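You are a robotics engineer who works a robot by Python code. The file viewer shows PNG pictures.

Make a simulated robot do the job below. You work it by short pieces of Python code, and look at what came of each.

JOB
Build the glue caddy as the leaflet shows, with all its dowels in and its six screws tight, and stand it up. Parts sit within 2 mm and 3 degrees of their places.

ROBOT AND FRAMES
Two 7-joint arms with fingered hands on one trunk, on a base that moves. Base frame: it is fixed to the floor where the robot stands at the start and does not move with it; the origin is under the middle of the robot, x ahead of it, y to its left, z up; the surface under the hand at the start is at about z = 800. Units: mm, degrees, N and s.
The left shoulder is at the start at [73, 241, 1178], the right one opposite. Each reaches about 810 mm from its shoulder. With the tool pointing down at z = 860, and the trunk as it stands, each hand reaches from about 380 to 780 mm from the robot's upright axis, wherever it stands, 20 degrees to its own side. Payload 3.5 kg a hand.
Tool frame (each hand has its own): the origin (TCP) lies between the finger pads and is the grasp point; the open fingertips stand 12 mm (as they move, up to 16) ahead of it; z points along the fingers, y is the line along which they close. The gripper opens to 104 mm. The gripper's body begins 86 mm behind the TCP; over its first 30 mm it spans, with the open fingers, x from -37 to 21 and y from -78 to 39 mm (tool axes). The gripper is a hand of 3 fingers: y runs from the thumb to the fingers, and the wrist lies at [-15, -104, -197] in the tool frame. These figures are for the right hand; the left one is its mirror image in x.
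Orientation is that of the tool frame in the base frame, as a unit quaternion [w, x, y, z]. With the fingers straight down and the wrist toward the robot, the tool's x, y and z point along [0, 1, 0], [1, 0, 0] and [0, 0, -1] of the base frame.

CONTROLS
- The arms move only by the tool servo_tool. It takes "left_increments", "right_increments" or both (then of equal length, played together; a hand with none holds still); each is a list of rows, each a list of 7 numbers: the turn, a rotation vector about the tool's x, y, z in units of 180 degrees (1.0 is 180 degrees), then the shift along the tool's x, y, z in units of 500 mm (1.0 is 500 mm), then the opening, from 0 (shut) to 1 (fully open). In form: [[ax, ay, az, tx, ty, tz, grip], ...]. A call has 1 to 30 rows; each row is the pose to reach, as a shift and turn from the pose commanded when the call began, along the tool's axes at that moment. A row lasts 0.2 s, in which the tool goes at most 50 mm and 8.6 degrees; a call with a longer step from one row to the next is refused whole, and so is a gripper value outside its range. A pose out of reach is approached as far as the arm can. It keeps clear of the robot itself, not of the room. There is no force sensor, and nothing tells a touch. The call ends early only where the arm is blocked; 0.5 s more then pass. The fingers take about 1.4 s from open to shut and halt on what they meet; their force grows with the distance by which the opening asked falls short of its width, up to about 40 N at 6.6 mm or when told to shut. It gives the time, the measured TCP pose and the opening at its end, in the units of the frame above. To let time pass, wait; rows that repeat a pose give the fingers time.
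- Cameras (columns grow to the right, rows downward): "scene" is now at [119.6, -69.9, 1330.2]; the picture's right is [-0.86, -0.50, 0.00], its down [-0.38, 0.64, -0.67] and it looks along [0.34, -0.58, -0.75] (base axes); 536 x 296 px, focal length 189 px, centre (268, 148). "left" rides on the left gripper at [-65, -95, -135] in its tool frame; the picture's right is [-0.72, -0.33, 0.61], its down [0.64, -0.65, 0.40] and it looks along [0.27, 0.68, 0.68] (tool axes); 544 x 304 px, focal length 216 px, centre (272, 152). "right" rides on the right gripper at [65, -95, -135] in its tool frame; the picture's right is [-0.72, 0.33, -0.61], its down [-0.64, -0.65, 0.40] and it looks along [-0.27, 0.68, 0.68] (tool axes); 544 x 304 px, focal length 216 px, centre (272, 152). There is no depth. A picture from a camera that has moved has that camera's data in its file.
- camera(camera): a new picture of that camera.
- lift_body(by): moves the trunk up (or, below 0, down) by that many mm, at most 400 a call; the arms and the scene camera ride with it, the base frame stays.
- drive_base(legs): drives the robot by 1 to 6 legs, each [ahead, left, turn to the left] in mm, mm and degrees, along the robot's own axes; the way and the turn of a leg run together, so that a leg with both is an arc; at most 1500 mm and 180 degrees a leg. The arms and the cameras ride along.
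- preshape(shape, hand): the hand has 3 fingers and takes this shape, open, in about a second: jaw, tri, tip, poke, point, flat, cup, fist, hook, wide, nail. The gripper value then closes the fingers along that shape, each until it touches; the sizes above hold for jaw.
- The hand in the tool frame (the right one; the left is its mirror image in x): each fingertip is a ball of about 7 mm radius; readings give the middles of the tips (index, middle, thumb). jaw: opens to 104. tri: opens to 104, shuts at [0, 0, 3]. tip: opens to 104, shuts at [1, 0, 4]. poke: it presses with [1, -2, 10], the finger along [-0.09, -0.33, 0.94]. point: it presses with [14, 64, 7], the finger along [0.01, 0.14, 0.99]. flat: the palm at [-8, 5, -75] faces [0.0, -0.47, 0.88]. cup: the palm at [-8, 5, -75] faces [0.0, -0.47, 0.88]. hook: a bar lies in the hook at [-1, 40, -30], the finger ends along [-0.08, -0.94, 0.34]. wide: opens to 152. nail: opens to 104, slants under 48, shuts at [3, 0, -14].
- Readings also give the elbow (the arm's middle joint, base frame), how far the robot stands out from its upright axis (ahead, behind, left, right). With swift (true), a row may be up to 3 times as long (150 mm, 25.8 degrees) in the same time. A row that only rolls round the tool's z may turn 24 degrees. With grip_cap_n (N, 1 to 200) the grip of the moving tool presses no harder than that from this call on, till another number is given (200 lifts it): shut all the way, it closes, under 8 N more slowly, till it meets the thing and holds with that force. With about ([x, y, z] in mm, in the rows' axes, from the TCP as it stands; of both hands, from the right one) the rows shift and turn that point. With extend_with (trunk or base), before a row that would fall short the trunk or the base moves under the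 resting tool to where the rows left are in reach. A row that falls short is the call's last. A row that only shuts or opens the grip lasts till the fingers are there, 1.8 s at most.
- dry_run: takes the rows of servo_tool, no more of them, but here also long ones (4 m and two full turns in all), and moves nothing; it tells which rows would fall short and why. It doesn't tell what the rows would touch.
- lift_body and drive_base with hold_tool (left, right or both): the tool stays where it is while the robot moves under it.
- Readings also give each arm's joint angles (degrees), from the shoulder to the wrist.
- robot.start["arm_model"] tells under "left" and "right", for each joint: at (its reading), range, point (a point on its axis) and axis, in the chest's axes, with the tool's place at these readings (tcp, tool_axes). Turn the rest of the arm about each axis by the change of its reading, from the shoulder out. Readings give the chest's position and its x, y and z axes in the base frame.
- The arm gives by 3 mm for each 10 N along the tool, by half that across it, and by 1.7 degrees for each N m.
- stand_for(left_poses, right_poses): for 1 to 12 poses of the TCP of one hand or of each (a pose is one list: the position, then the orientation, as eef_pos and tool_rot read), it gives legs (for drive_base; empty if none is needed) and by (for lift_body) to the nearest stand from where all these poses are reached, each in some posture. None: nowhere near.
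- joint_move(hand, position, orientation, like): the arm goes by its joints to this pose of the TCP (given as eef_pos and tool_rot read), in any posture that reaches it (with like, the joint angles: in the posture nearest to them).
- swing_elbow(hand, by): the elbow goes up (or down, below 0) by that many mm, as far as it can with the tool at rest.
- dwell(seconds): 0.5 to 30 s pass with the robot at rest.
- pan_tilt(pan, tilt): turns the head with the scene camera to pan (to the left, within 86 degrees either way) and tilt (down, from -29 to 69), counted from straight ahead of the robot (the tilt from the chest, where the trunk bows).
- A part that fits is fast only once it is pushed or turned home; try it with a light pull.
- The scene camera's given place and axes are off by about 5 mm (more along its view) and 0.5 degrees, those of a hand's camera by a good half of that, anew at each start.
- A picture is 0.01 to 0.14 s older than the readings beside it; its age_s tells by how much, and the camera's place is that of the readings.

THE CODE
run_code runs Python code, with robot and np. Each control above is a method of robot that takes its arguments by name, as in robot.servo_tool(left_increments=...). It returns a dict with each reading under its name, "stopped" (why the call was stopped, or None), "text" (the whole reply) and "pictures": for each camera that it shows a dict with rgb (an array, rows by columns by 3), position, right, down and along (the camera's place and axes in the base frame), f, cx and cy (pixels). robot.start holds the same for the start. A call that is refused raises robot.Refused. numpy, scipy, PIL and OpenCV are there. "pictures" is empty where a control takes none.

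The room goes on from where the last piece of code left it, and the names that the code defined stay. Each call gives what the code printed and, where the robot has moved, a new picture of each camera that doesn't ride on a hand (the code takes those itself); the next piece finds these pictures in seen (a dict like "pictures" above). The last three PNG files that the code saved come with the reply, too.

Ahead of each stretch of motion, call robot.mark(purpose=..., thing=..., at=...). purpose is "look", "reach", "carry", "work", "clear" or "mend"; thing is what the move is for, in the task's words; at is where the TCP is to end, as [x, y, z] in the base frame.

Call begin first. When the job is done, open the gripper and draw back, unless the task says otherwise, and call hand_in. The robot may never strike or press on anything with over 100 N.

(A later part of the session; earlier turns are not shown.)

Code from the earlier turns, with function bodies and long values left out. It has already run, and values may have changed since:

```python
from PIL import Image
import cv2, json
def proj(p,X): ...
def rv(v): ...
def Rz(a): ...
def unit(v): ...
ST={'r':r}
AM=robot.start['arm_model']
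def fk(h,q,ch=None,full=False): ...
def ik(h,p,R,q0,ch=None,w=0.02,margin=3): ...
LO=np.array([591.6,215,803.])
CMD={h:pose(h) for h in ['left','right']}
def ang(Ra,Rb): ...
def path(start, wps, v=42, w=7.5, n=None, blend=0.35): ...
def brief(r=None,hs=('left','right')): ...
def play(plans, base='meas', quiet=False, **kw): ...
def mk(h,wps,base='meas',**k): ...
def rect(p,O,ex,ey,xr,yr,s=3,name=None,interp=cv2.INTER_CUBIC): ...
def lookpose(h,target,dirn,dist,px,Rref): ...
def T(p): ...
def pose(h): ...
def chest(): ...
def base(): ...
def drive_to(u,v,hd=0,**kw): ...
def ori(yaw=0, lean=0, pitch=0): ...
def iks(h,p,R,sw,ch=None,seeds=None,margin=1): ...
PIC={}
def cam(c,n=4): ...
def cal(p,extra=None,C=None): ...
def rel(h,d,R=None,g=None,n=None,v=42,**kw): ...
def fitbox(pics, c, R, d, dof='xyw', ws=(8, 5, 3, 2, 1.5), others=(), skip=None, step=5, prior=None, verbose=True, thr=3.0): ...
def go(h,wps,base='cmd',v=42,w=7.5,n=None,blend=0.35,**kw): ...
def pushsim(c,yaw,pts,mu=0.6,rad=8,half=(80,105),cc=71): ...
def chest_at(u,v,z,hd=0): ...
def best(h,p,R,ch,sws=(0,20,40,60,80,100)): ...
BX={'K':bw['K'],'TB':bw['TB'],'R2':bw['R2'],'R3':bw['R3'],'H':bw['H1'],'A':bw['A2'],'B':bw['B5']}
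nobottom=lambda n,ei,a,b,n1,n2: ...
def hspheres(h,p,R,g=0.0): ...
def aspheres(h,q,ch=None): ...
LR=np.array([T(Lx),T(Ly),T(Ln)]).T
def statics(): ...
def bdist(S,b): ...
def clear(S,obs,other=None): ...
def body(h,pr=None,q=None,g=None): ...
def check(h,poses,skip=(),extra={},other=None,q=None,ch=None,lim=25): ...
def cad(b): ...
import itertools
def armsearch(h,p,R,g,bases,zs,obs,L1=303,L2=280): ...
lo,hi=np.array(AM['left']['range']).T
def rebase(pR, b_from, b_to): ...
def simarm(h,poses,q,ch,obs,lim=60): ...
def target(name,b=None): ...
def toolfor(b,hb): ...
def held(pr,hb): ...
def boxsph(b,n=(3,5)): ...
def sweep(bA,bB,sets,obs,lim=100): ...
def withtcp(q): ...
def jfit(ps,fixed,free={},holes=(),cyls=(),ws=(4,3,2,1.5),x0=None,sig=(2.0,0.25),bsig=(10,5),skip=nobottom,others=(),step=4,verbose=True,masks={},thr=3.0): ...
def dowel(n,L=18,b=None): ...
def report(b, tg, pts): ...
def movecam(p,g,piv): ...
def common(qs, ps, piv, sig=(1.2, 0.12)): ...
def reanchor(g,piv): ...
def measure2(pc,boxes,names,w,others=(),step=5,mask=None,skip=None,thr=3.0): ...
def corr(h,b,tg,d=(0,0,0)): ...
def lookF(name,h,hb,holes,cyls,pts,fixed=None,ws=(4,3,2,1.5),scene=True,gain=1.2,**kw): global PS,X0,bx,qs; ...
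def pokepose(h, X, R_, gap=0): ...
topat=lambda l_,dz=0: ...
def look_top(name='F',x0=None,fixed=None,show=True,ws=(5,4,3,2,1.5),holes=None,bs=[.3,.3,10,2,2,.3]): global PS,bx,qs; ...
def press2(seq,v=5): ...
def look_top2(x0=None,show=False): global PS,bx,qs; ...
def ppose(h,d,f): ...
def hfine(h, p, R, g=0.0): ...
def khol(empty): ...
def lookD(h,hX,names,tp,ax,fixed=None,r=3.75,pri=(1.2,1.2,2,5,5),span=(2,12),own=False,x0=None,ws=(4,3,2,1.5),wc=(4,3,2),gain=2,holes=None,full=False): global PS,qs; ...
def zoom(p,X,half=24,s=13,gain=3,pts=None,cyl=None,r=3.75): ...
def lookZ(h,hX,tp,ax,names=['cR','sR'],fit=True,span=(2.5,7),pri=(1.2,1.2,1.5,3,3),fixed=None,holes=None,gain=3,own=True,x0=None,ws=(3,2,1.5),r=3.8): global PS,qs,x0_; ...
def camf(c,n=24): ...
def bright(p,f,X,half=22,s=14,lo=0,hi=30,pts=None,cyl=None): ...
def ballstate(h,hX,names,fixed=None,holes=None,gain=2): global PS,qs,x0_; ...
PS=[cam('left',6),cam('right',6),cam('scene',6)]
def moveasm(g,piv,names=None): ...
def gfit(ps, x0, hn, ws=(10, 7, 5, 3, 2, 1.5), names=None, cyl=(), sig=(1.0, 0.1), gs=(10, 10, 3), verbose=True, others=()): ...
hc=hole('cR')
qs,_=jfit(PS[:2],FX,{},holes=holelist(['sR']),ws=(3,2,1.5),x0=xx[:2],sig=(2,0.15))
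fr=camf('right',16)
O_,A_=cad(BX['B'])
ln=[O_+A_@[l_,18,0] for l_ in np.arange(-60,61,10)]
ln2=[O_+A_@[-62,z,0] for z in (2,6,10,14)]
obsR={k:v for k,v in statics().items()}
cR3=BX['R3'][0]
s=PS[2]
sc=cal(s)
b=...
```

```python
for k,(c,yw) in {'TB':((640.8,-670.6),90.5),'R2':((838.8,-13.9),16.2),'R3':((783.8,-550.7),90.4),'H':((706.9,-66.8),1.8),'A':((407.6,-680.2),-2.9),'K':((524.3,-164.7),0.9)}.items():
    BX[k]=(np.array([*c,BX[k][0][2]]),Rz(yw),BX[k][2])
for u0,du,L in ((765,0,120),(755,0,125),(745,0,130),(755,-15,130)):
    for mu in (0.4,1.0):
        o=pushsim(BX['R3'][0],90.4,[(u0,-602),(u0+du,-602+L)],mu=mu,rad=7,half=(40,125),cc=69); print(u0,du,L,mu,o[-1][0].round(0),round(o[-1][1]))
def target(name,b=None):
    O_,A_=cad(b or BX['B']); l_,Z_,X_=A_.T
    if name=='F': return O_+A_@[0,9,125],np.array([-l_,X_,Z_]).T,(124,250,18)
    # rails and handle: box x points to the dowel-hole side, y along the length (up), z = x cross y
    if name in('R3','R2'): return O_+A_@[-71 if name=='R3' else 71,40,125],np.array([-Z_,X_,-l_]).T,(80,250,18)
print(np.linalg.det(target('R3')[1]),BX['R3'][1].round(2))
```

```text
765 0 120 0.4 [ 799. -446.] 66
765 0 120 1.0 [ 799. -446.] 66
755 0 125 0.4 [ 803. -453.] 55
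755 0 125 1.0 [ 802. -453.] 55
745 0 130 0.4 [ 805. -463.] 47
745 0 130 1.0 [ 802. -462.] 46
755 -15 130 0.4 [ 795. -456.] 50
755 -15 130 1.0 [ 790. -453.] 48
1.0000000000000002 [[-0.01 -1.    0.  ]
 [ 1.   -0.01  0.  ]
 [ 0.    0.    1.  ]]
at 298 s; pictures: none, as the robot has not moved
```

```python
obsR={k:v for k,v in statics().items()}; obsR.update({k:BX[k] for k in ('A','B','F')})
R3p=(np.array([793,-455,809.2]),Rz(49),(80,250,18)); RG=ori(49,-12); pG=R3p[0]+[0,0,4]
HBr=(RG.T@(R3p[0]-pG),RG.T@R3p[1],R3p[2]); pI,RI=toolfor(target('R3'),HBr); print(pI,RI.round(2))
RPu=ori(-5,-8,5); bl=lambda u,v:np.array([u,v,811.])-RPu@[1.8,-0.5,3.2]
q0=np.array(ST['r']['right_joint angles']); b0=(*base()[0][:2],base()[1]); print(b0)
Wr=(np.array([600,-535,960.]),ori(5,5,10))
qw=simarm('right',path((*CMD['right'],0),[(*Wr,0)]),q0,None,obsR)
for bS in ((90,-400,10),(110,-380,5),(120,-330,0),(100,-350,10),(100,-393,0.7)):
    print(bS); ch=chest_at(*bS[:2],1188,bS[2]); W0=rebase(Wr,b0,bS)
    sweep(b0,bS,{'right':body('right',Wr,qw,0)},obsR,lim=45)
    q=simarm('right',path((*W0,0),[(bl(755,-604)+[0,0,40],RPu,0),(bl(755,-604),RPu,0),(bl(740,-477),RPu,0)]),qw,ch,obsR,lim=45)
    q=simarm('right',path((bl(740,-477),RPu,0),[(pG+[0,0,60],RG,0.9),(pG,RG,0.9)]),q,ch,obsR,lim=45)
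    q=simarm('right',path((pG,RG,0.8),[(pG+[-20,-20,120],RG,0.8),(pI+[60,-50,70],RI,0.8),(pI+[0,0,20],RI,0.8)]),q,ch,obsR,lim=45)
```

```text
[ 526.63 -453.59  943.2 ] [[-0.03  0.99 -0.14]
 [ 0.21  0.15  0.97]
 [ 0.98  0.   -0.21]]
(np.float64(-11.522570498163908), np.float64(-393.5803353435164), 0.7000000000000028)
 n 7 err 0.0 jm 30 [ 49.  17. -26. 102.  19. -85.  28.] sw 30 elbow [ 272. -708.  979.] {'table': (44, 0), 'TB': (43, 0), 'yellow': (49, 0)}
(90, -400, 10)
{('right', 'F'): -9}
 n 10 err 0.0 jm 31 [ 45.  10. -34.  77.  -7. -79.  43.] sw 29 elbow [ 403. -626.  960.] {'table': (16, 6), 'TB': (21, 5), 'yellow': (-13, 5), 'red': (9, 5), 'F': (2, 9)}
 n 10 err 0.0 jm 34 [ 59.  13. -36.  53.  39. -55. -26.] sw 37 elbow [ 451. -635. 1016.] {'table': (17, 9), 'yellow': (18, 8), 'red': (39, 7), 'F': (8, 0)}
 n 20 err 0.0 jm 19 [ -0.   8.  12. 125.  75. -66.  28.] sw 12 elbow [ 192. -676.  887.] {'table': (38, 0), 'yellow': (4, 15), 'red': (0, 10), 'A': (44, 15)}
(110, -380, 5)
{('right', 'F'): 2}
 n 10 err 0.0 jm 31 [ 45.   8. -36.  79.  -7. -78.  41.] sw 29 elbow [ 399. -621.  957.] {'table': (16, 6), 'TB': (22, 5), 'yellow': (-8, 4), 'red': (11, 4), 'F': (2, 9)}
 n 10 err 0.0 jm 32 [ 59.  11. -39.  54.  40. -55. -27.] sw 38 elbow [ 449. -631. 1014.] {'table': (17, 9), 'yellow': (20, 8), 'red': (40, 7), 'F': (8, 0)}
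 n 20 err 0.0 jm 20 [  0.   9.   9. 124.  77. -67.  28.] sw 13 elbow [ 192. -668.  887.] {'table': (38, 0), 'yellow': (4, 15), 'red': (0, 10)}
(120, -330, 0)
{('right', 'F'): -1}
 n 9 err 0.0 jm 32 [ 45.   9. -36.  80.  -4. -76.  37.] sw 29 elbow [ 385. -600.  956.] {'table': (16, 5), 'TB': (21, 4), 'yellow': (-1, 4), 'red': (9, 4), 'F': (-2, 8)}
 n 10 err 0.0 jm 33 [ 60.  10. -39.  52.  44. -55. -34.] sw 37 elbow [ 439. -605. 1018.] {'table': (17, 9), 'yellow': (38, 7), 'F': (4, 0)}
 n 20 err 0.0 jm 24 [  3.  14.  10. 120.  84. -71.  25.] sw 17 elbow [ 190. -646.  892.] {'table': (38, 0), 'yellow': (4, 15), 'red': (0, 10)}
(100, -350, 10)
{('right', 'F'): -9}
 n 11 err 0.0 jm 31 [ 40.  16. -30.  86.  -4. -79.  39.] sw 31 elbow [ 396. -614.  949.] {'table': (16, 7), 'TB': (21, 6), 'yellow': (-7, 6), 'red': (9, 6), 'F': (0, 10)}
 n 10 err 0.0 jm 38 [ 55.  21. -34.  61.  43. -57. -28.] sw 40 elbow [ 447. -626. 1004.] {'table': (17, 9), 'yellow': (23, 8), 'red': (42, 7), 'F': (6, 0)}
 n 20 err 0.0 jm 20 [ -4.  13.  20. 124.  85. -68.  25.] sw 21 elbow [ 189. -659.  895.] {'table': (38, 0), 'yellow': (4, 15), 'red': (0, 10)}
(100, -393, 0.7)
{('right', 'F'): 32}
 n 9 err 0.0 jm 23 [ 51.   0. -40.  67.  -7. -74.  42.] sw 28 elbow [ 391. -614.  977.] {'table': (16, 5), 'TB': (22, 4), 'yellow': (-5, 4), 'red': (11, 3), 'F': (0, 8)}
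 n 10 err 0.0 jm 22 [ 68.  -1. -38.  33.  42. -49. -35.] sw 33 elbow [ 442. -604. 1051.] {'table': (17, 9), 'yellow': (41, 6), 'F': (6, 0)}
 n 20 err 0.0 jm 25 [  7.   4.   4. 119.  72. -70.  27.] sw 5 elbow [ 193. -657.  884.] {'table': (38, 0), 'yellow': (4, 15), 'red': (0, 10)}
at 298 s; pictures: none, as the robot has not moved
```

```python
def bodyf(h,p,R_,g,q,ch): return np.vstack([hfine(h,p,R_,g)[[2,3,4,5,6]+list(range(16,33))],aspheres(h,q,ch)])
ob3={k:obsR[k] for k in ('yellow','red','F','TB','A')}
res=[]
for bS in ((120,-330,0),(120,-280,0),(130,-300,-8)):
    ch=chest_at(*bS[:2],1188,bS[2])
    for nm,(u_,v_) in (('start',(750,-603)),('end',(745,-475))):
        out=[]
        for yw,ln,pt in itertools.product((-25,-10,5,20),(-25,-15,-5,5,15),(-10,5)):
            R_=ori(yw,ln,pt); p=np.array([u_,v_,811.])-R_@[1.8,-0.5,3.2]
            for q in iks('right',p,R_,35,ch,seeds=[[50,10,-35,70,0,-70,30]]):
                cl=clear(bodyf('right',p,R_,0,q,ch),ob3); k=min(cl,key=cl.get); m=np.minimum(q-lo,hi-q).min()
                if m>12: out.append((round(cl[k]),k,yw,ln,pt,round(m)))
        print(bS,nm,sorted(out,reverse=True)[:5])
```

```text
(120, -330, 0) start [(36, 'TB', -25, -25, 5, 29), (35, 'TB', -25, -25, -10, 29), (34, 'TB', -25, -15, 5, 32), (32, 'TB', -10, -25, 5, 36), (31, 'TB', -10, -25, -10, 32)]
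(120, -330, 0) end [(52, 'yellow', 20, -5, -10, 34), (52, 'yellow', -10, 5, -10, 35), (48, 'F', -10, 15, 5, 41), (47, 'yellow', -25, 15, -10, 37), (43, 'F', 5, 5, 5, 40)]
(120, -280, 0) start [(36, 'F', -25, -25, 5, 32), (35, 'TB', -25, -25, -10, 31), (34, 'TB', -25, -15, 5, 36), (32, 'TB', -10, -25, 5, 40), (32, 'TB', -25, -15, -10, 32)]
(120, -280, 0) end [(52, 'yellow', 5, 5, -10, 40), (51, 'F', -25, 15, -10, 40), (48, 'F', -10, 15, 5, 45), (46, 'F', 20, -5, -10, 39), (45, 'F', -10, 5, -10, 38)]
(130, -300, -8) start [(35, 'TB', -25, -25, -10, 20), (35, 'F', -25, -25, 5, 26), (34, 'TB', -25, -15, 5, 32), (32, 'TB', -10, -25, 5, 32), (32, 'TB', -25, -15, -10, 27)]
(130, -300, -8) end [(54, 'yellow', 5, 5, -10, 29), (51, 'F', -25, 15, -10, 31), (48, 'F', -10, 15, 5, 36), (46, 'yellow', 20, 5, -10, 28), (46, 'F', 20, -5, -10, 27)]
at 298 s; pictures: none, as the robot has not moved
```

```python
bS=(120,-300,0); chS=chest_at(*bS[:2],1188,0)
def findlook2(h,target_,cpos,obs,other,ch,Rref,q0,g=0.0,top=2,minc=15,pxs=None):
    dv=np.array(target_,float)-cpos; out=[]; lo,hi=np.array(AM[h]['range']).T
    for px in pxs or [(360,150),(420,150),(470,150),(380,70),(440,80),(300,50),(400,230),(460,220)]:
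        if h=='right': px=(544-px[0],px[1])
        R0_=lookpose(h,np.array(target_,float),dv,np.linalg.norm(dv),px,Rref)[1]
        for roll in range(-120,121,15):
            p_,R_=lookpose(h,np.array(target_,float),dv,np.linalg.norm(dv),px,rv(unit(dv)*roll)@R0_)
            cl=min(clear(hspheres(h,p_,R_,g),obs,other).values())
            if cl>minc: out.append((ang(R_,Rref),cl,px,p_,R_))
    out.sort(key=lambda x:x[0]); res=[]
    for a,cl,px,p_,R_ in out[:16]:
        q=np.array(q0,float); s0=fk(h,q,ch)
        for x in path((*s0,0),[(p_,R_,0)],v=90,w=20): q,e=ik(h,x[0],x[1],q,ch,margin=1)
        cl2=min(clear(aspheres(h,q,ch),obs,other).values()); m=np.minimum(q-lo,hi-q).min()
        if e<1 and cl2>minc and m>10:
            res.append((p_,R_,q)); print('turn',round(a),'clear',round(cl),round(cl2),px,p_.round(0),R_[:,2].round(2),'jm',round(m))
            if len(res)>=top: break
    return res
obsL={**obsR,'R3t':target('R3'),'H':BX['H']}; othR=hspheres('right',pI,RI,0.8)
ql0=np.array(ST['r']['left_joint angles'])
for cp in ([420,-330,875],[430,-300,875],[400,-370,870],[440,-310,900],[380,-400,870]):
    print(cp); res=findlook2('left',hc+[-25,0,15],np.array(cp,float),obsL,othR,chS,CMD['left'][1],ql0)
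```

```text
[420, -330, 875]
turn 107 clear 19 69 (460, 220) [ 453. -501.  902.] [ 0.74 -0.66 -0.13] jm 34
turn 119 clear 31 72 (460, 220) [ 438. -505.  878.] [ 0.71 -0.7  -0.1 ] jm 28
[430, -300, 875]
turn 109 clear 15 81 (460, 220) [ 445. -471.  917.] [ 0.64 -0.76 -0.12] jm 30
turn 119 clear 19 67 (400, 230) [ 444. -475.  861.] [ 0.69 -0.7  -0.2 ] jm 32
[400, -370, 870]
turn 104 clear 18 92 (400, 230) [ 486. -522.  846.] [ 0.92 -0.33 -0.19] jm 12
turn 107 clear 26 95 (460, 220) [ 468. -533.  876.] [ 0.88 -0.46 -0.09] jm 16
[440, -310, 900]
turn 116 clear 19 75 (400, 230) [ 450. -483.  865.] [ 0.65 -0.67 -0.36] jm 29
turn 117 clear 24 69 (460, 220) [ 437. -486.  899.] [ 0.59 -0.77 -0.25] jm 31
[380, -400, 870]
at 298 s; pictures: none, as the robot has not moved
```

```python
import inspect
brief()
print(base(), chest())
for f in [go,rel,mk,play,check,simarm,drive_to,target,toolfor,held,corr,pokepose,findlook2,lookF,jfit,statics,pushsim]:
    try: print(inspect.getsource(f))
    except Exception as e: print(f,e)
```

```text
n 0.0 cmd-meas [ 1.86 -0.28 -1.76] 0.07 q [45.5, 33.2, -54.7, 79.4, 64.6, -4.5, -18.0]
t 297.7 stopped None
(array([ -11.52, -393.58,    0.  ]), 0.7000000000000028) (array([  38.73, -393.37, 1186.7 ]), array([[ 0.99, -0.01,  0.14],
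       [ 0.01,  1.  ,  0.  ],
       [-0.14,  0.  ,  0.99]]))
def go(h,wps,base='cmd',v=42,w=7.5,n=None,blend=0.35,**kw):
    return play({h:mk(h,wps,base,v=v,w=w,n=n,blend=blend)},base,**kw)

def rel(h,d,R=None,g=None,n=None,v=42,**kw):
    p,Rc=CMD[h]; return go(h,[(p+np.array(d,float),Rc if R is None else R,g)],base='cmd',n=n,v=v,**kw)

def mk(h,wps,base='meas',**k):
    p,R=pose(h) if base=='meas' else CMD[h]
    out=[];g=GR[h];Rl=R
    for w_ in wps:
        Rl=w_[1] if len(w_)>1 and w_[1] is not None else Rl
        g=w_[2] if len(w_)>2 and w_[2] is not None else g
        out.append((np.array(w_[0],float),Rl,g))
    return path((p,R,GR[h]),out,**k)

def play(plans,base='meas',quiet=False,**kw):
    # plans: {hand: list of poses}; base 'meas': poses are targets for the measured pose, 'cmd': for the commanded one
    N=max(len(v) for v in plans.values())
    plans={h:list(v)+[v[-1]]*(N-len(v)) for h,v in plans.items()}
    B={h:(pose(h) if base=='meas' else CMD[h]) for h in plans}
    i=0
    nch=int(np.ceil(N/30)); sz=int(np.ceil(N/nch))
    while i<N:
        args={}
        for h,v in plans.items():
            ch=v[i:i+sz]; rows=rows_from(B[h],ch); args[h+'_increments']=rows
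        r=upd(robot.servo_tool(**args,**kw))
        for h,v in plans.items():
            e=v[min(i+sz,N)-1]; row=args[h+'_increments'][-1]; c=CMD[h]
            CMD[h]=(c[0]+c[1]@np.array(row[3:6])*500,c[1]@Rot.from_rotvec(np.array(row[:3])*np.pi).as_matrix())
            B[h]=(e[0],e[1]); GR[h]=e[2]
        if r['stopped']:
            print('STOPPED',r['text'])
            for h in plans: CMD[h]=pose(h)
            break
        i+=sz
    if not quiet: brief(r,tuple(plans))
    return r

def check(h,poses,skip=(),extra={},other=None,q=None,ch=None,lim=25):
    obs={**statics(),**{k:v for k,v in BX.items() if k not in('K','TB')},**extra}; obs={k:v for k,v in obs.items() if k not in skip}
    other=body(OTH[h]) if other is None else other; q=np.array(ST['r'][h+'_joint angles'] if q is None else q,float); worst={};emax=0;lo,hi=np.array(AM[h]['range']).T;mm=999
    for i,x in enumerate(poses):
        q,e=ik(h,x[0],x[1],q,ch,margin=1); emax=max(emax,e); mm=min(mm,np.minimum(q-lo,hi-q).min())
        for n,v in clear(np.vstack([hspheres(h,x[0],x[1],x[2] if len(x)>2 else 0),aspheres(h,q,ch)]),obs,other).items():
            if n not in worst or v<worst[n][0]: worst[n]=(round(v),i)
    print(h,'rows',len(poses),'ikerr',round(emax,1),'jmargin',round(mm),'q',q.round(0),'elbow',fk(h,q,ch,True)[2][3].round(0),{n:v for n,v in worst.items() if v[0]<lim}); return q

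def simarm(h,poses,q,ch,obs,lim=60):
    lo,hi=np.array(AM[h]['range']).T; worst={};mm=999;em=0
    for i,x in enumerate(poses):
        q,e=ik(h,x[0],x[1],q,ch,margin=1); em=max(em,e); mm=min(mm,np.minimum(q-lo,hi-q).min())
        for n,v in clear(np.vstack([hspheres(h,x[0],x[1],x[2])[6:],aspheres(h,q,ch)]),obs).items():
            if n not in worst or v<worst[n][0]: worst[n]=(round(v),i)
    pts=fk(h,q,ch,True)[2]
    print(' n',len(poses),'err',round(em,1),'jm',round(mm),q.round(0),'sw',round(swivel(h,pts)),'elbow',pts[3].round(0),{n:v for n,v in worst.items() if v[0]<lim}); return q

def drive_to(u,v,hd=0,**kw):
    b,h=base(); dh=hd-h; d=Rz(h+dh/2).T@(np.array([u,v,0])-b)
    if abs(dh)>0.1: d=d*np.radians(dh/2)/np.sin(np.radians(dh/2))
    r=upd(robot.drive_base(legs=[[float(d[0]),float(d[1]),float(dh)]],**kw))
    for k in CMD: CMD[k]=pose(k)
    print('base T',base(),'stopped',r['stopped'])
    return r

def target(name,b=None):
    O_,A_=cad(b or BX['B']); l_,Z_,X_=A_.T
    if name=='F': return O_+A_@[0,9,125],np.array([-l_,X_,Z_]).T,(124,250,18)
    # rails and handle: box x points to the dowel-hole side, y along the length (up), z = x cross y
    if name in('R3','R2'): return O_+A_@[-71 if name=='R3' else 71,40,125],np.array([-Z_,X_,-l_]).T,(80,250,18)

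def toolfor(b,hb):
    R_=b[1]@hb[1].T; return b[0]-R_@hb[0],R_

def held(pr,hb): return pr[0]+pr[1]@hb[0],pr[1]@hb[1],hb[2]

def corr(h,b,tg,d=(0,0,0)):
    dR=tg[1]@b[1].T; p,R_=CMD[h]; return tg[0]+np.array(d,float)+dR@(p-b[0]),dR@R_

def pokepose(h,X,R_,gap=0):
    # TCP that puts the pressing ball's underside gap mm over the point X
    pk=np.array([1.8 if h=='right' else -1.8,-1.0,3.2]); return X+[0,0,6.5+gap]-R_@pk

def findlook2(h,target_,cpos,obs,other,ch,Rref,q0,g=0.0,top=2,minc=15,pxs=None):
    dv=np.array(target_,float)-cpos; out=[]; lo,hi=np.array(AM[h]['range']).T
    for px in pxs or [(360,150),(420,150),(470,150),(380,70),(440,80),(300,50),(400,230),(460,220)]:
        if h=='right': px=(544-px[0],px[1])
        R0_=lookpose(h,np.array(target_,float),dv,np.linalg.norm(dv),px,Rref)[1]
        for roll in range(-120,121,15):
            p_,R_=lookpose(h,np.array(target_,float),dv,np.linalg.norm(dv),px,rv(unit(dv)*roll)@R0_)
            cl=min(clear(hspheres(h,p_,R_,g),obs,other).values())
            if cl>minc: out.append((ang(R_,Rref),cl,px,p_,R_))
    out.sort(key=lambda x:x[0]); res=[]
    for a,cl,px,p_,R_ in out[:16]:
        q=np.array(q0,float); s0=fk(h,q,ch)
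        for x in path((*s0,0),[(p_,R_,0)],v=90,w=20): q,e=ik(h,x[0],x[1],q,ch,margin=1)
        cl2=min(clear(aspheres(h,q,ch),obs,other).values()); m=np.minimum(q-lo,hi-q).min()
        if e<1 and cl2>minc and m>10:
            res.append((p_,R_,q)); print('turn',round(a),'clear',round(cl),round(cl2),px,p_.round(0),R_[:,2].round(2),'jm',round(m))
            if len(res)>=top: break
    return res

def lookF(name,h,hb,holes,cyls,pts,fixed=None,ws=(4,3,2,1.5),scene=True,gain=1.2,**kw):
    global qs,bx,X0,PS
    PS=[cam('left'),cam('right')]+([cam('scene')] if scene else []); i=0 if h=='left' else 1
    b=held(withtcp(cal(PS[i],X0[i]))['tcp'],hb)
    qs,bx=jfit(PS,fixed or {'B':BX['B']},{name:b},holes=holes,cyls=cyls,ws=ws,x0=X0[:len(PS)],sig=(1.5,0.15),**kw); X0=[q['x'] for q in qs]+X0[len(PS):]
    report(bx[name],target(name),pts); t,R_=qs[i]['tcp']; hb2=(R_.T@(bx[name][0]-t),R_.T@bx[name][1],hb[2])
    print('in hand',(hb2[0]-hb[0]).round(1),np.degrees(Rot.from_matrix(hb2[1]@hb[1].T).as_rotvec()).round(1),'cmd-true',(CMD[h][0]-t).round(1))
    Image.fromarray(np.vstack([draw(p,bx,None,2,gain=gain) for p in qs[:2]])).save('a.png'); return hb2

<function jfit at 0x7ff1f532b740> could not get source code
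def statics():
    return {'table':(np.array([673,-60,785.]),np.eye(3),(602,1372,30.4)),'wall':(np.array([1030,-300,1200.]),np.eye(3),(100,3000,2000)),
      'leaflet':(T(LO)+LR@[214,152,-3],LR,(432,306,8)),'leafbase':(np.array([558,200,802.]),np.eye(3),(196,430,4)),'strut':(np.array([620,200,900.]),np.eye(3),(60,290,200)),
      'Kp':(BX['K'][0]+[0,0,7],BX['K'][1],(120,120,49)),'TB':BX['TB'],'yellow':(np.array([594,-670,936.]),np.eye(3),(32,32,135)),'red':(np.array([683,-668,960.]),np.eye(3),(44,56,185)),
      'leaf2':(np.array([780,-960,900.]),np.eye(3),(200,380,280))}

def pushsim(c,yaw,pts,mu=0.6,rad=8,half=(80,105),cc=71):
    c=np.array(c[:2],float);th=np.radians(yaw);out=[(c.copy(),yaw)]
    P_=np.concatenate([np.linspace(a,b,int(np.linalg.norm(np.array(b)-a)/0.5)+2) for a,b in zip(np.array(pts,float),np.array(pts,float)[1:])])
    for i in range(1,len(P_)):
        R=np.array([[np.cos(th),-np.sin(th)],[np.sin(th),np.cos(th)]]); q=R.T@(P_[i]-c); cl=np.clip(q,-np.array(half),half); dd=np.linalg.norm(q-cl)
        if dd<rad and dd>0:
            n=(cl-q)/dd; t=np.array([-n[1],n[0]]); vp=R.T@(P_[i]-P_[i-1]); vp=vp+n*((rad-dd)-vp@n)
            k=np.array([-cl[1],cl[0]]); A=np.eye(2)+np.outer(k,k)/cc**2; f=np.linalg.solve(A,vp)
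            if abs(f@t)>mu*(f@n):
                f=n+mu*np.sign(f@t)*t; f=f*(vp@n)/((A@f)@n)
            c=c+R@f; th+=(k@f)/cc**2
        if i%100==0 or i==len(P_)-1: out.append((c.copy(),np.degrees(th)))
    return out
at 298 s; pictures: none, as the robot has not moved
```

```python
ps=[cam('scene'),cam('left'),cam('right')]
def up3(p,k=2): return np.array(Image.fromarray(p['rgb']).resize((p['rgb'].shape[1]*k,p['rgb'].shape[0]*k),Image.LANCZOS))
Image.fromarray(up3(ps[0],3)).save('a.png')
Image.fromarray(np.vstack([up3(ps[1]),up3(ps[2])])).save('b.png')
for h in('left','right'): print(h,pose(h)[0].round(1),pose(h)[1].round(2).tolist(),ST['r'][h+'_joint angles'])
print({k:(v[0].round(1),v[2]) for k,v in BX.items()})
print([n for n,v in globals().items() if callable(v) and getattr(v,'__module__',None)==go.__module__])
```

```text
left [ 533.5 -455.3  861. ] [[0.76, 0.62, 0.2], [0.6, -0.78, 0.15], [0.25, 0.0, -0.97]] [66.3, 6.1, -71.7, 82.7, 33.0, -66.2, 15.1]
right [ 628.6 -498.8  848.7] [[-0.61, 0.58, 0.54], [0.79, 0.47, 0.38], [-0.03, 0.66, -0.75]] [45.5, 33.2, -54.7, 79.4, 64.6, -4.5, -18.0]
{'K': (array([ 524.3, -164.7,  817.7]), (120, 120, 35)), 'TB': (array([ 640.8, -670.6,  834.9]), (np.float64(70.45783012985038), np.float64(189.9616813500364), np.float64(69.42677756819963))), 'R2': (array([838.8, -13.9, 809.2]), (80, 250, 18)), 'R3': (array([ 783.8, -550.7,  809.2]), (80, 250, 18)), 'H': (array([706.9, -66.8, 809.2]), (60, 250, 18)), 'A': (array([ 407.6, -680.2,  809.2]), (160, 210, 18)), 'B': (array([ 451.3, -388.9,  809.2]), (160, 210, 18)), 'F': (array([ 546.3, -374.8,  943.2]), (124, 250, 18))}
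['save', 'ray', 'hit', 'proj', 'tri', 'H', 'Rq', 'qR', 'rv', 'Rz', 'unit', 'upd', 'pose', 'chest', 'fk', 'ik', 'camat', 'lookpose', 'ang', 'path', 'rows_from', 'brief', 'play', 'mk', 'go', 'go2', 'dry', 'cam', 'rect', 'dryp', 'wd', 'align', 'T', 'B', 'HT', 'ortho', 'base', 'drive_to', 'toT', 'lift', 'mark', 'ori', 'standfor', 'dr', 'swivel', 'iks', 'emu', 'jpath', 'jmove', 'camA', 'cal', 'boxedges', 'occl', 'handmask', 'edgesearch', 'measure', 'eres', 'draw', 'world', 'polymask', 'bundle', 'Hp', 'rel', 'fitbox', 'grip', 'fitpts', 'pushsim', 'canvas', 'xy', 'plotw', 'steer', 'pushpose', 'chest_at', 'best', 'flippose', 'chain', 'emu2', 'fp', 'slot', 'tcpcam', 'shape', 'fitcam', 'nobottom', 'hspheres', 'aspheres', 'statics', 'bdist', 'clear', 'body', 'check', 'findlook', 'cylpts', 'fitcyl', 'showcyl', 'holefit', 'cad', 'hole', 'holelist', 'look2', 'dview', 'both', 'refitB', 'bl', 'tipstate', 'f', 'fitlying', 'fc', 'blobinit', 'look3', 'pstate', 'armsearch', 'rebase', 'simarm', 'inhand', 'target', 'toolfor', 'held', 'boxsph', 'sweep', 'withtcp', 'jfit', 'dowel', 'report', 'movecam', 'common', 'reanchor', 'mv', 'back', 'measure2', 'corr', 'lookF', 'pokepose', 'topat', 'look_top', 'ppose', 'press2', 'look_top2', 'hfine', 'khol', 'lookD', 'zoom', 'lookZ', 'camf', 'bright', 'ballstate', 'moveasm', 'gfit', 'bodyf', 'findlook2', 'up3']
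at 298 s; pictures: a.png, b.png
```

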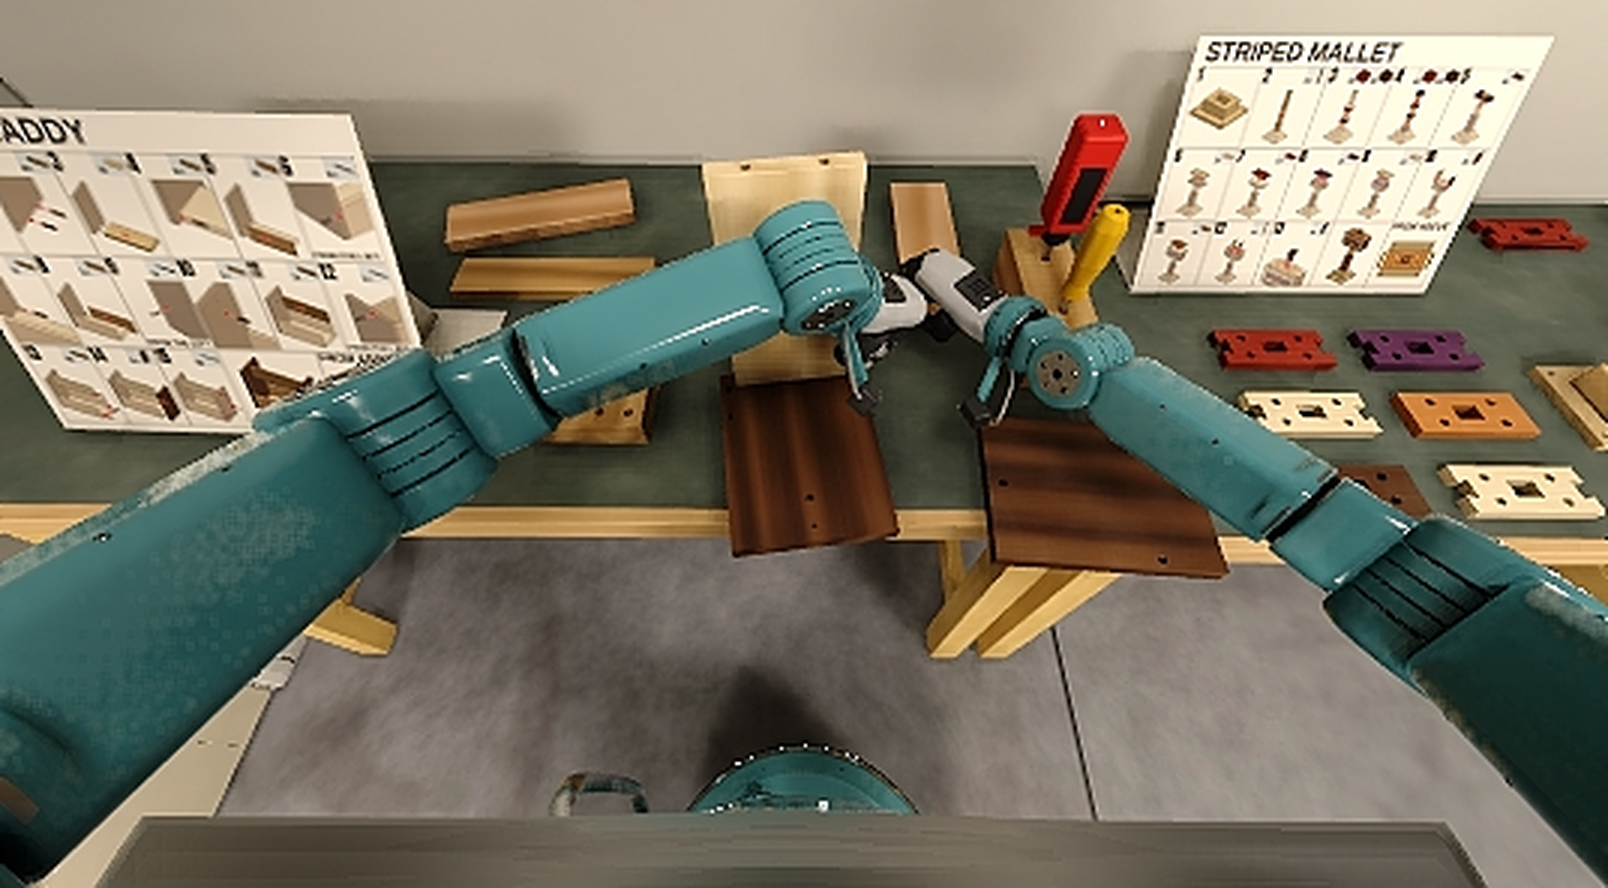

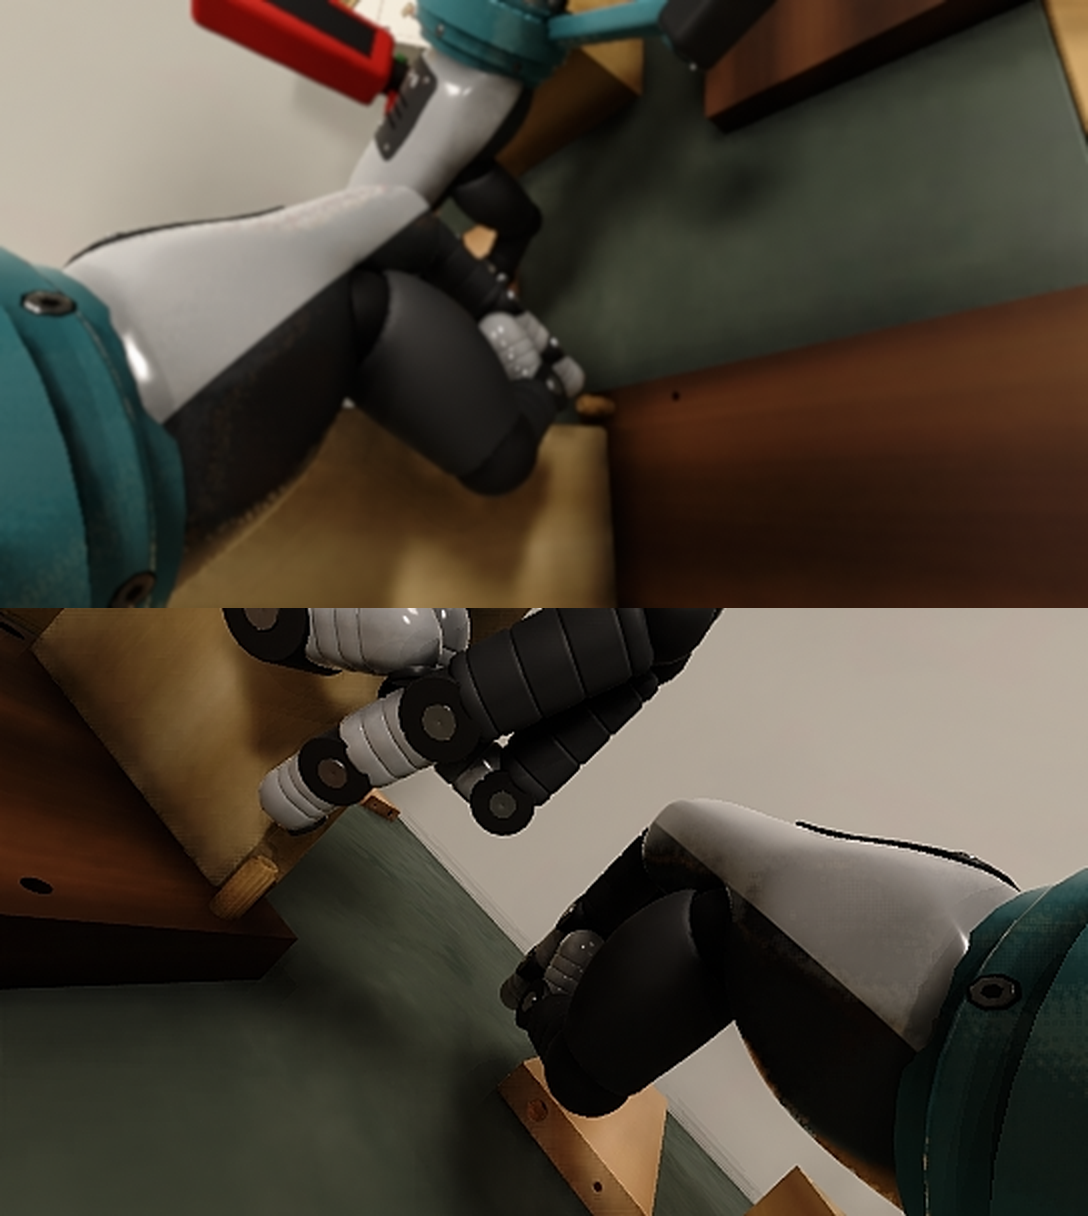

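```python
O=T(LO)
for k,p in PIC.items():
    try:
        c=O+LR@[214,152,0]; uv=proj(p,c); d=np.linalg.norm(c-p['position'])
        if 0<uv[0]<540 and 0<uv[1]<300 and (c-p['position'])@p['along']>0: print(k,uv.round(0),round(d))
    except Exception as e: print(k,e)
for n in ['l0.png','l1.png','l2.png']: print(Image.open(n).size)
```

```text
s4 [ 85. 156.] 842
l4 [192. 241.] 544
S0 [ 74. 207.] 607
S1 [257. 117.] 573
S2 [257. 117.] 574
S3 [ 85. 156.] 842
L0 [315. 184.] 393
L3 [192. 241.] 544
s5 [139. 180.] 647
s6 [139. 180.] 646
s7 [139. 180.] 647
s8 [137. 110.] 641
s9 [120. 141.] 591
s10 [120. 141.] 590
s11 [120. 141.] 590
s12 [ 35. 124.] 470
s16 [50. 56.] 837
s17 [50. 56.] 838
s18 [113.  74.] 825
s19 [113.  74.] 825
s20 [113.  74.] 825
r20 [387. 291.] 650
s21 [113.  74.] 825
s22 [113.  74.] 825
s23 [118.  95.] 729
s31 [119.  95.] 729
r41 [15. 51.] 685
s41 [108. 113.] 689
s42 [224. 140.] 485
(1040, 1120)
(1040, 1120)
(1040, 1120)
at 298 s; pictures: none, as the robot has not moved
```

```python
for k,n in (('L0','a.png'),('s42','b.png')):
    rect(PIC[k],O,LR[:,0],LR[:,1],(-5,435),(-5,310),s=3.5,name=n,interp=cv2.INTER_LANCZOS4)
```

```text
at 298 s; pictures: a.png, b.png
```

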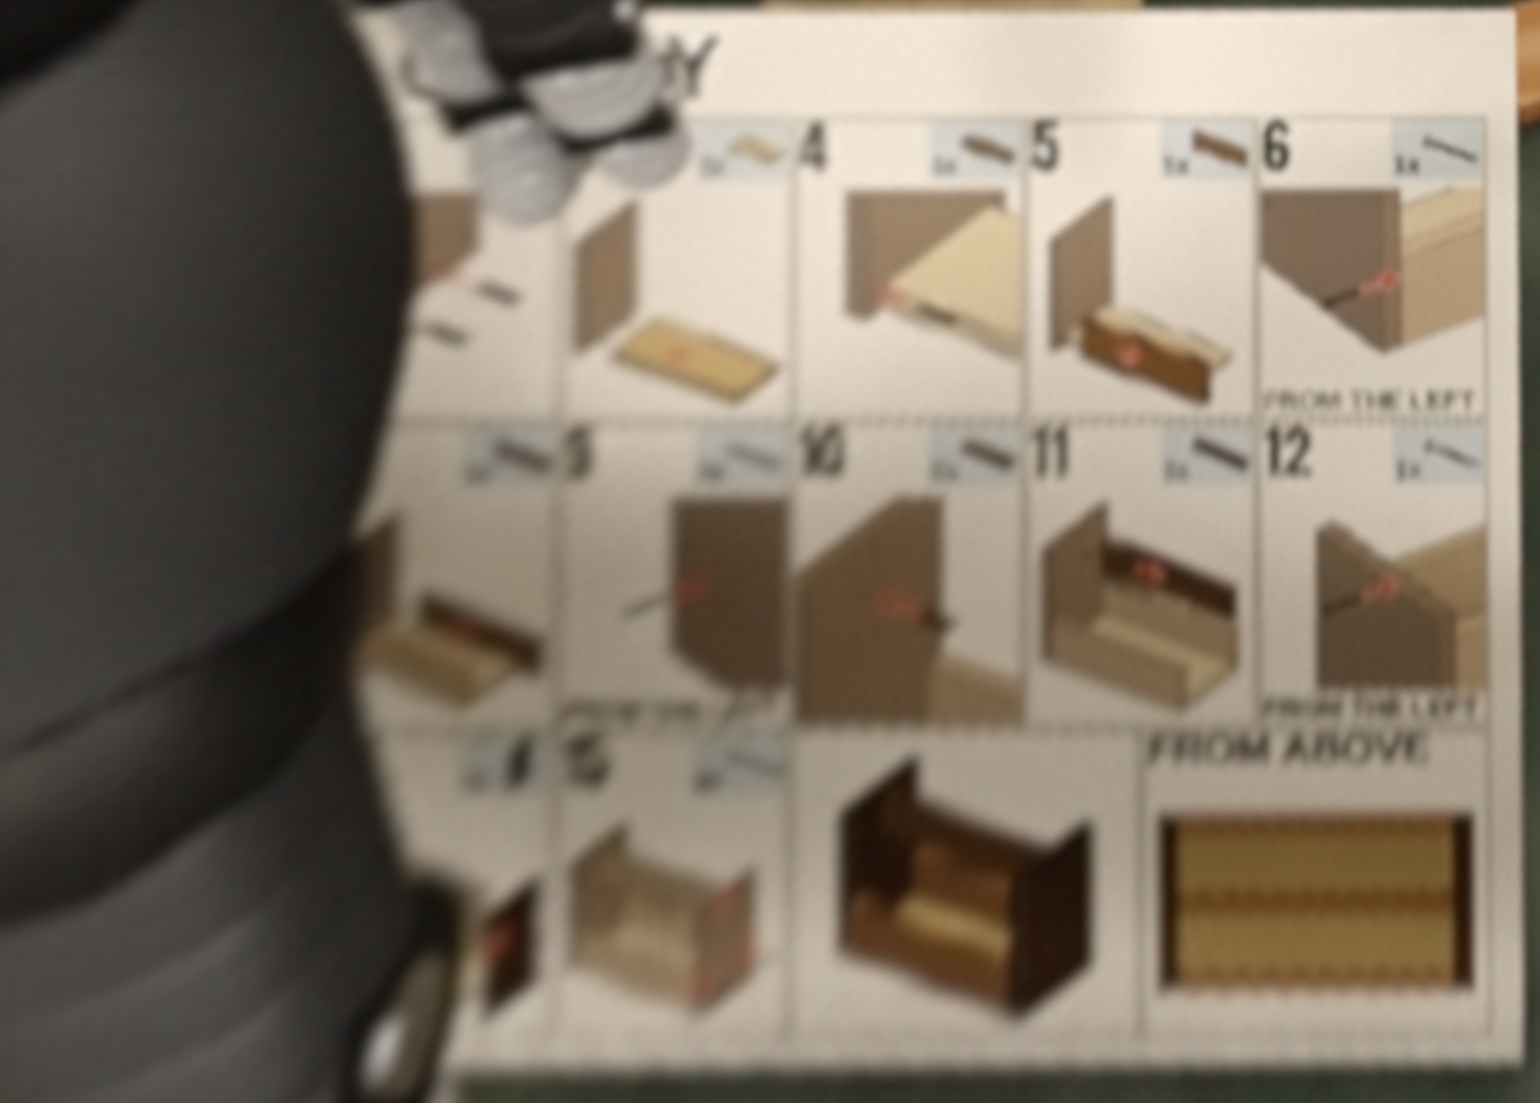

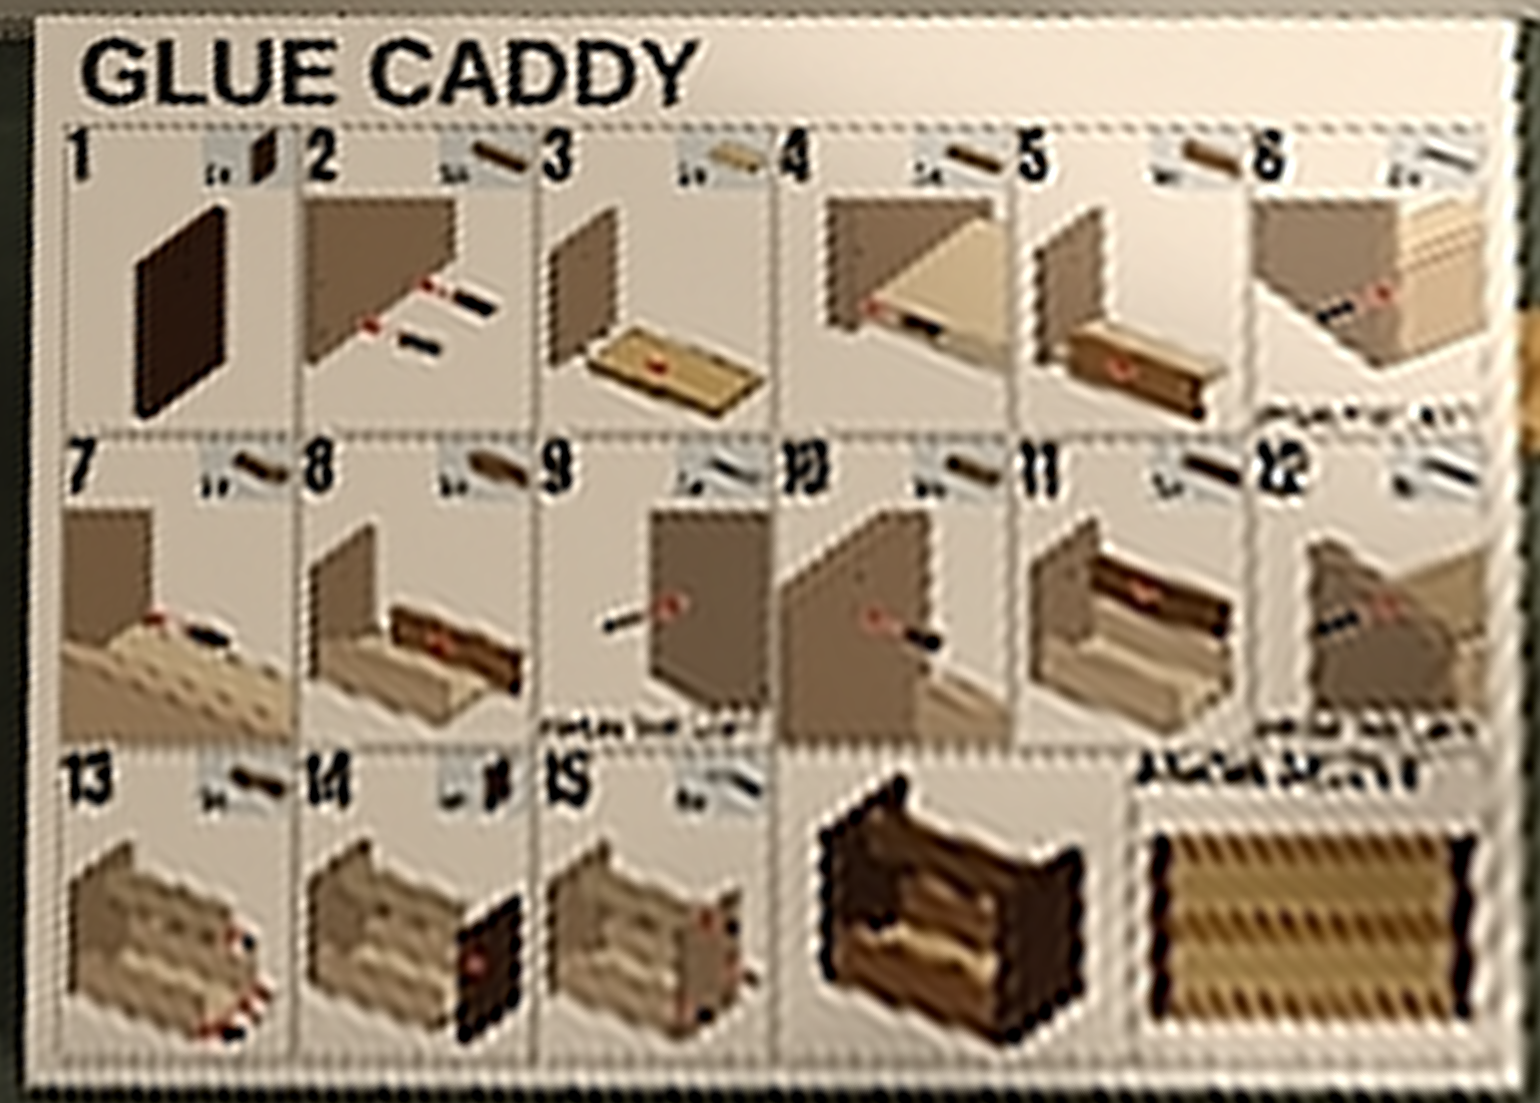

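```python
import time
def tipT(th,b=None):
    # rigid motion that tips the lying assembly by th about the outer bottom edge of panel 1
    O_,A_=cad(b or BX['B']); piv=O_+A_@[0,0,-18]; R_=rv(A_[:,0]*th); return lambda p,Rm=np.eye(3):(piv+R_@(p-piv),R_@Rm)
def edgegrip(l_,al,top,ins=12,b=None,tilt=0):
    # pinch on the top edge of panel 1; al: approach turned to the left by al; top='thumb' or 'fingers'
    O_,A_=cad(b or BX['B']); p=O_+A_@[l_,210-ins,-9]; z=rv(A_[:,2]*al)@(-A_[:,1]); y=A_[:,2]*(-1 if top=='thumb' else 1); x=np.cross(y,z)
    return p,np.array([x,y,z]).T@rv([tilt,0,0])
obsT={**statics(),'A':BX['A']}
import itertools
lo_,hi_=np.array(AM['left']['range']).T; print(lo_,hi_)
res=[]
for top,al in [('thumb',0),('thumb',-30),('thumb',-60),('fingers',0),('fingers',-30),('fingers',-55)]:
    g0=edgegrip(45,al,top); P_=[tipT(t)(*g0) for t in range(0,91,10)]
    for (u,v,hd,z) in [(-60,-390,0,1188),(-150,-390,0,1188),(-60,-480,0,1188),(-150,-480,0,1188),(-60,-390,0,1080)]:
        ch=chest_at(u,v,z,hd); bb=None
        for m,sw,q in best('left',*P_[0],ch,sws=(0,30,60,90))[:4]:
            mm=m;em=0;cl=999
            for x in P_[1:]:
                q,e=ik('left',x[0],x[1],q,ch,margin=1); em=max(em,e); mm=min(mm,np.minimum(q-lo_,hi_-q).min()); cl=min(cl,min(clear(aspheres('left',q,ch),obsT).values()))
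            if bb is None or (mm-em*5)>bb[0]: bb=(round(mm-em*5),sw,round(em),round(cl),q.round(0))
        print(top,al,(u,v,z),bb)
```

```text
[ -66.  -23. -147.    2. -164. -115. -172.] [170. 147. 147. 144. 164. 115. 172.]
thumb 0 (-60, -390, 1188) (-301, 30, 60, 183, array([  99.,  -10.,  -64.,   11.,   83., -111., -147.]))
thumb 0 (-150, -390, 1188) (-560, 90, 114, 218, array([ 100.,   -8.,  -71.,   11.,   86.,  -98., -151.]))
thumb 0 (-60, -480, 1188) (-246, 30, 49, 191, array([ 102.,   -2., -102.,   11.,  116., -113., -156.]))
thumb 0 (-150, -480, 1188) (-513, 90, 105, 221, array([ 100.,   -1.,  -75.,   11.,   86., -102., -158.]))
thumb 0 (-60, -390, 1080) (-756, 0, 151, 117, array([ 125.,   -9., -137.,   18.,  163., -114., -144.]))
thumb -30 (-60, -390, 1188) (-181, 90, 38, 186, array([  98.,   -1.,  -83.,   11.,  122., -106., -161.]))
thumb -30 (-150, -390, 1188) (-460, 60, 93, 215, array([  95.,   -1.,  -48.,   11.,   85.,  -96., -163.]))
thumb -30 (-60, -480, 1188) (-175, 90, 36, 198, array([  98.,    7.,  -89.,   11.,  124., -111., -168.]))
thumb -30 (-150, -480, 1188) (-454, 60, 91, 222, array([  96.,    6.,  -56.,   11.,   91., -100., -169.]))
thumb -30 (-60, -390, 1080) (-98, 30, 20, 76, array([ 118.,   -1., -118.,   14.,  163., -114., -155.]))
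thumb -60 (-60, -390, 1188) (-152, 90, 31, 105, array([  96.,    4., -140.,   11.,   18.,  103.,   -4.]))
thumb -60 (-150, -390, 1188) (-417, 30, 85, 159, array([ 88.,   3., -21.,  11., -99.,  96.,   3.]))
thumb -60 (-60, -480, 1188) (-175, 30, 35, 118, array([ 89.,  13., -55.,  11., -65., 113.,  -1.]))
thumb -60 (-150, -480, 1188) (-439, 60, 90, 175, array([ 89.,  12., -41.,  11., -80., 100.,  -1.]))
thumb -60 (-60, -390, 1080) (-36, 30, 7, 72, array([107.,   7., -81.,  14., -32., 114.,  13.]))
fingers 0 (-60, -390, 1188) (10, 30, 0, 171, array([  63.,   -6.,  -28.,   81.,   -1., -102.,   35.]))
fingers 0 (-150, -390, 1188) (11, 30, 0, 197, array([ 80., -12., -22.,  42.,  -1., -80.,  32.]))
fingers 0 (-60, -480, 1188) (11, 30, 0, 179, array([  62.,    9.,  -28.,   90.,   11., -103.,   34.]))
fingers 0 (-150, -480, 1188) (24, 30, 0, 203, array([ 75.,   1., -25.,  55.,   9., -85.,  27.]))
fingers 0 (-60, -390, 1080) (-50, 0, 10, 94, array([  74.,  -22.,  -10.,   89.,  157.,  114., -165.]))
fingers -30 (-60, -390, 1188) (1, 0, 0, 189, array([ 50., -20.,   5.,  94.,  -2., -92.,  20.]))
fingers -30 (-150, -390, 1188) (2, 0, 0, 194, array([ 66., -16.,  10.,  62.,  -0., -76.,  20.]))
fingers -30 (-60, -480, 1188) (10, 30, 0, 174, array([ 50.,  -8.,   9.,  96.,  11., -96.,  18.]))
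fingers -30 (-150, -480, 1188) (23, 0, 0, 197, array([ 65.,   9., -13.,  65.,  30., -75.,  30.]))
fingers -30 (-60, -390, 1080) (-82, 0, 17, 88, array([  67.,  -21.,    3.,  103.,   -4., -111.,   25.]))
fingers -55 (-60, -390, 1188) (23, 0, 0, 143, array([ 51.,  27., -36.,  96.,  48., -52.,  67.]))
fingers -55 (-150, -390, 1188) (27, 30, 0, 139, array([ 61.,  13., -28.,  66.,  53., -51.,  44.]))
fingers -55 (-60, -480, 1188) (23, 30, 0, 142, array([ 53.,  43., -39.,  95.,  66., -44.,  59.]))
fingers -55 (-150, -480, 1188) (28, 30, 0, 142, array([ 72.,  34., -56.,  64.,  87., -37.,  39.]))
fingers -55 (-60, -390, 1080) (2, 30, 0, 66, array([ 56.,   1.,  -5., 109.,  33., -91.,  54.]))
at 298 s; pictures: none, as the robot has not moved
```

```python
print({k:v[0].round(0) for k,v in obsR.items()})
qL=np.array(ST['r']['left_joint angles']); qRr=np.array(ST['r']['right_joint angles']); ch0=chest()
pL,RL=CMD['left']
wl=[(pL-RL[:,2]*25+[-12,0,10],RL,0),(np.array([430,-400,915.]),ori(-35,5,8),0),(np.array([300,-290,930.]),ori(-25,0,15),0)]
PL=mk('left',wl,'cmd'); qL1=check('left',PL,lim=40)
b0=(*base()[0][:2],base()[1]); b1=(120,-300,0); ch1=chest_at(120,-300,1188,0)
S=np.vstack([hspheres('left',*PL[-1]),aspheres('left',qL1)]); sweep(b0,b1,{'left':S},obsR)
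# right hand holds still while the base moves
q=qRr.copy()
for f in np.linspace(0,1,6):
    b=np.array(b0)*(1-f)+np.array(b1)*f; ch=chest_at(b[0],b[1],1188,b[2]); q,e=ik('right',*CMD['right'],q,ch,margin=1)
    print(round(f,1),q.round(0),round(e,1),fk('right',q,ch,True)[2][3].round(0),{k:round(v) for k,v in clear(aspheres('right',q,ch),obsR).items() if v<90})
q1=q
pR,RR=CMD['right']
Ra,Rb=ori(-10,-18,0),ori(0,3,-8)
wr=[(np.array([700,-520,865.]),ori(5,-5,10),0),(np.array([752,-596,850.]),Ra,0),(np.array([755,-606,814.]),Ra,0)]
PR=path((pR,RR,0),wr); q2=simarm('right',PR,q1,ch1,obsR)
PR2=path(PR[-1],[(np.array([740,-477,814.]),Rb,0)],v=20); q3=simarm('right',PR2,q2,ch1,obsR)
print(pushsim(BX['R3'][0],90.4,[(755,-606),(740,-477)],half=(40,125),cc=68))
```

```text
{'table': array([673., -60., 785.]), 'wall': array([1030., -300., 1200.]), 'leaflet': array([543., 202., 935.]), 'leafbase': array([558., 200., 802.]), 'strut': array([620., 200., 900.]), 'Kp': array([ 524., -165.,  825.]), 'TB': array([ 641., -671.,  835.]), 'yellow': array([ 594., -670.,  936.]), 'red': array([ 683., -668.,  960.]), 'leaf2': array([ 780., -960.,  900.]), 'A': array([ 408., -680.,  809.]), 'B': array([ 451., -389.,  809.]), 'F': array([ 546., -375.,  943.])}
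left rows 9 ikerr 71.2 jmargin 1 q [ 50.  36. -60. 143.  32. -97.  53.] elbow [236.   6. 999.] {'F': (12, 0), 'other': (24, 0)}
{('left', 'Kp'): 73}
0.0 [ 47.  34. -57.  78.  66.  -3. -18.] 0.0 [ 240. -779.  989.] {'table': 87, 'TB': 78, 'A': 69}
0.2 [ 40.  37. -51.  86.  63.  -5. -17.] 0.0 [ 237. -778.  980.] {'table': 85, 'TB': 78, 'A': 67}
0.4 [ 35.  41. -47.  92.  61.  -5. -17.] 0.0 [ 237. -779.  978.] {'table': 85, 'TB': 77, 'A': 67}
0.6 [ 29.  46. -45.  97.  61.  -4. -16.] 0.0 [ 238. -779.  983.] {'table': 86, 'TB': 78, 'A': 68}
0.8 [ 25.  51. -43. 102.  62.  -2. -16.] 0.0 [ 242. -780.  993.] {'table': 87, 'TB': 78, 'A': 69}
1.0 [ 20.  56. -42. 106.  62.   2. -15.] 0.0 [ 247. -780. 1009.] {'table': 90, 'TB': 79, 'A': 72}
 n 12 err 0.0 jm 32 [ 47.  16. -24.  72.  -3. -76.  22.] sw 29 elbow [ 391. -612.  971.] {'table': (17, 11), 'TB': (25, 11), 'yellow': (39, 11), 'red': (37, 11), 'A': (56, 5), 'F': (1, 6)}
 n 8 err 0.0 jm 31 [ 47.   8. -20.  72.  13. -78.  18.] sw 19 elbow [ 398. -572.  968.] {'table': (17, 0), 'TB': (35, 0), 'yellow': (42, 0), 'red': (44, 0), 'F': (41, 7)}
[(array([ 783.8, -550.7]), 90.4), (array([ 787.07, -515.58]), np.float64(77.55247579771455)), (array([ 789.71, -478.  ]), np.float64(60.079885828537094)), (array([ 791.33, -457.79]), np.float64(49.365446105103786))]
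at 298 s; pictures: none, as the robot has not moved
```

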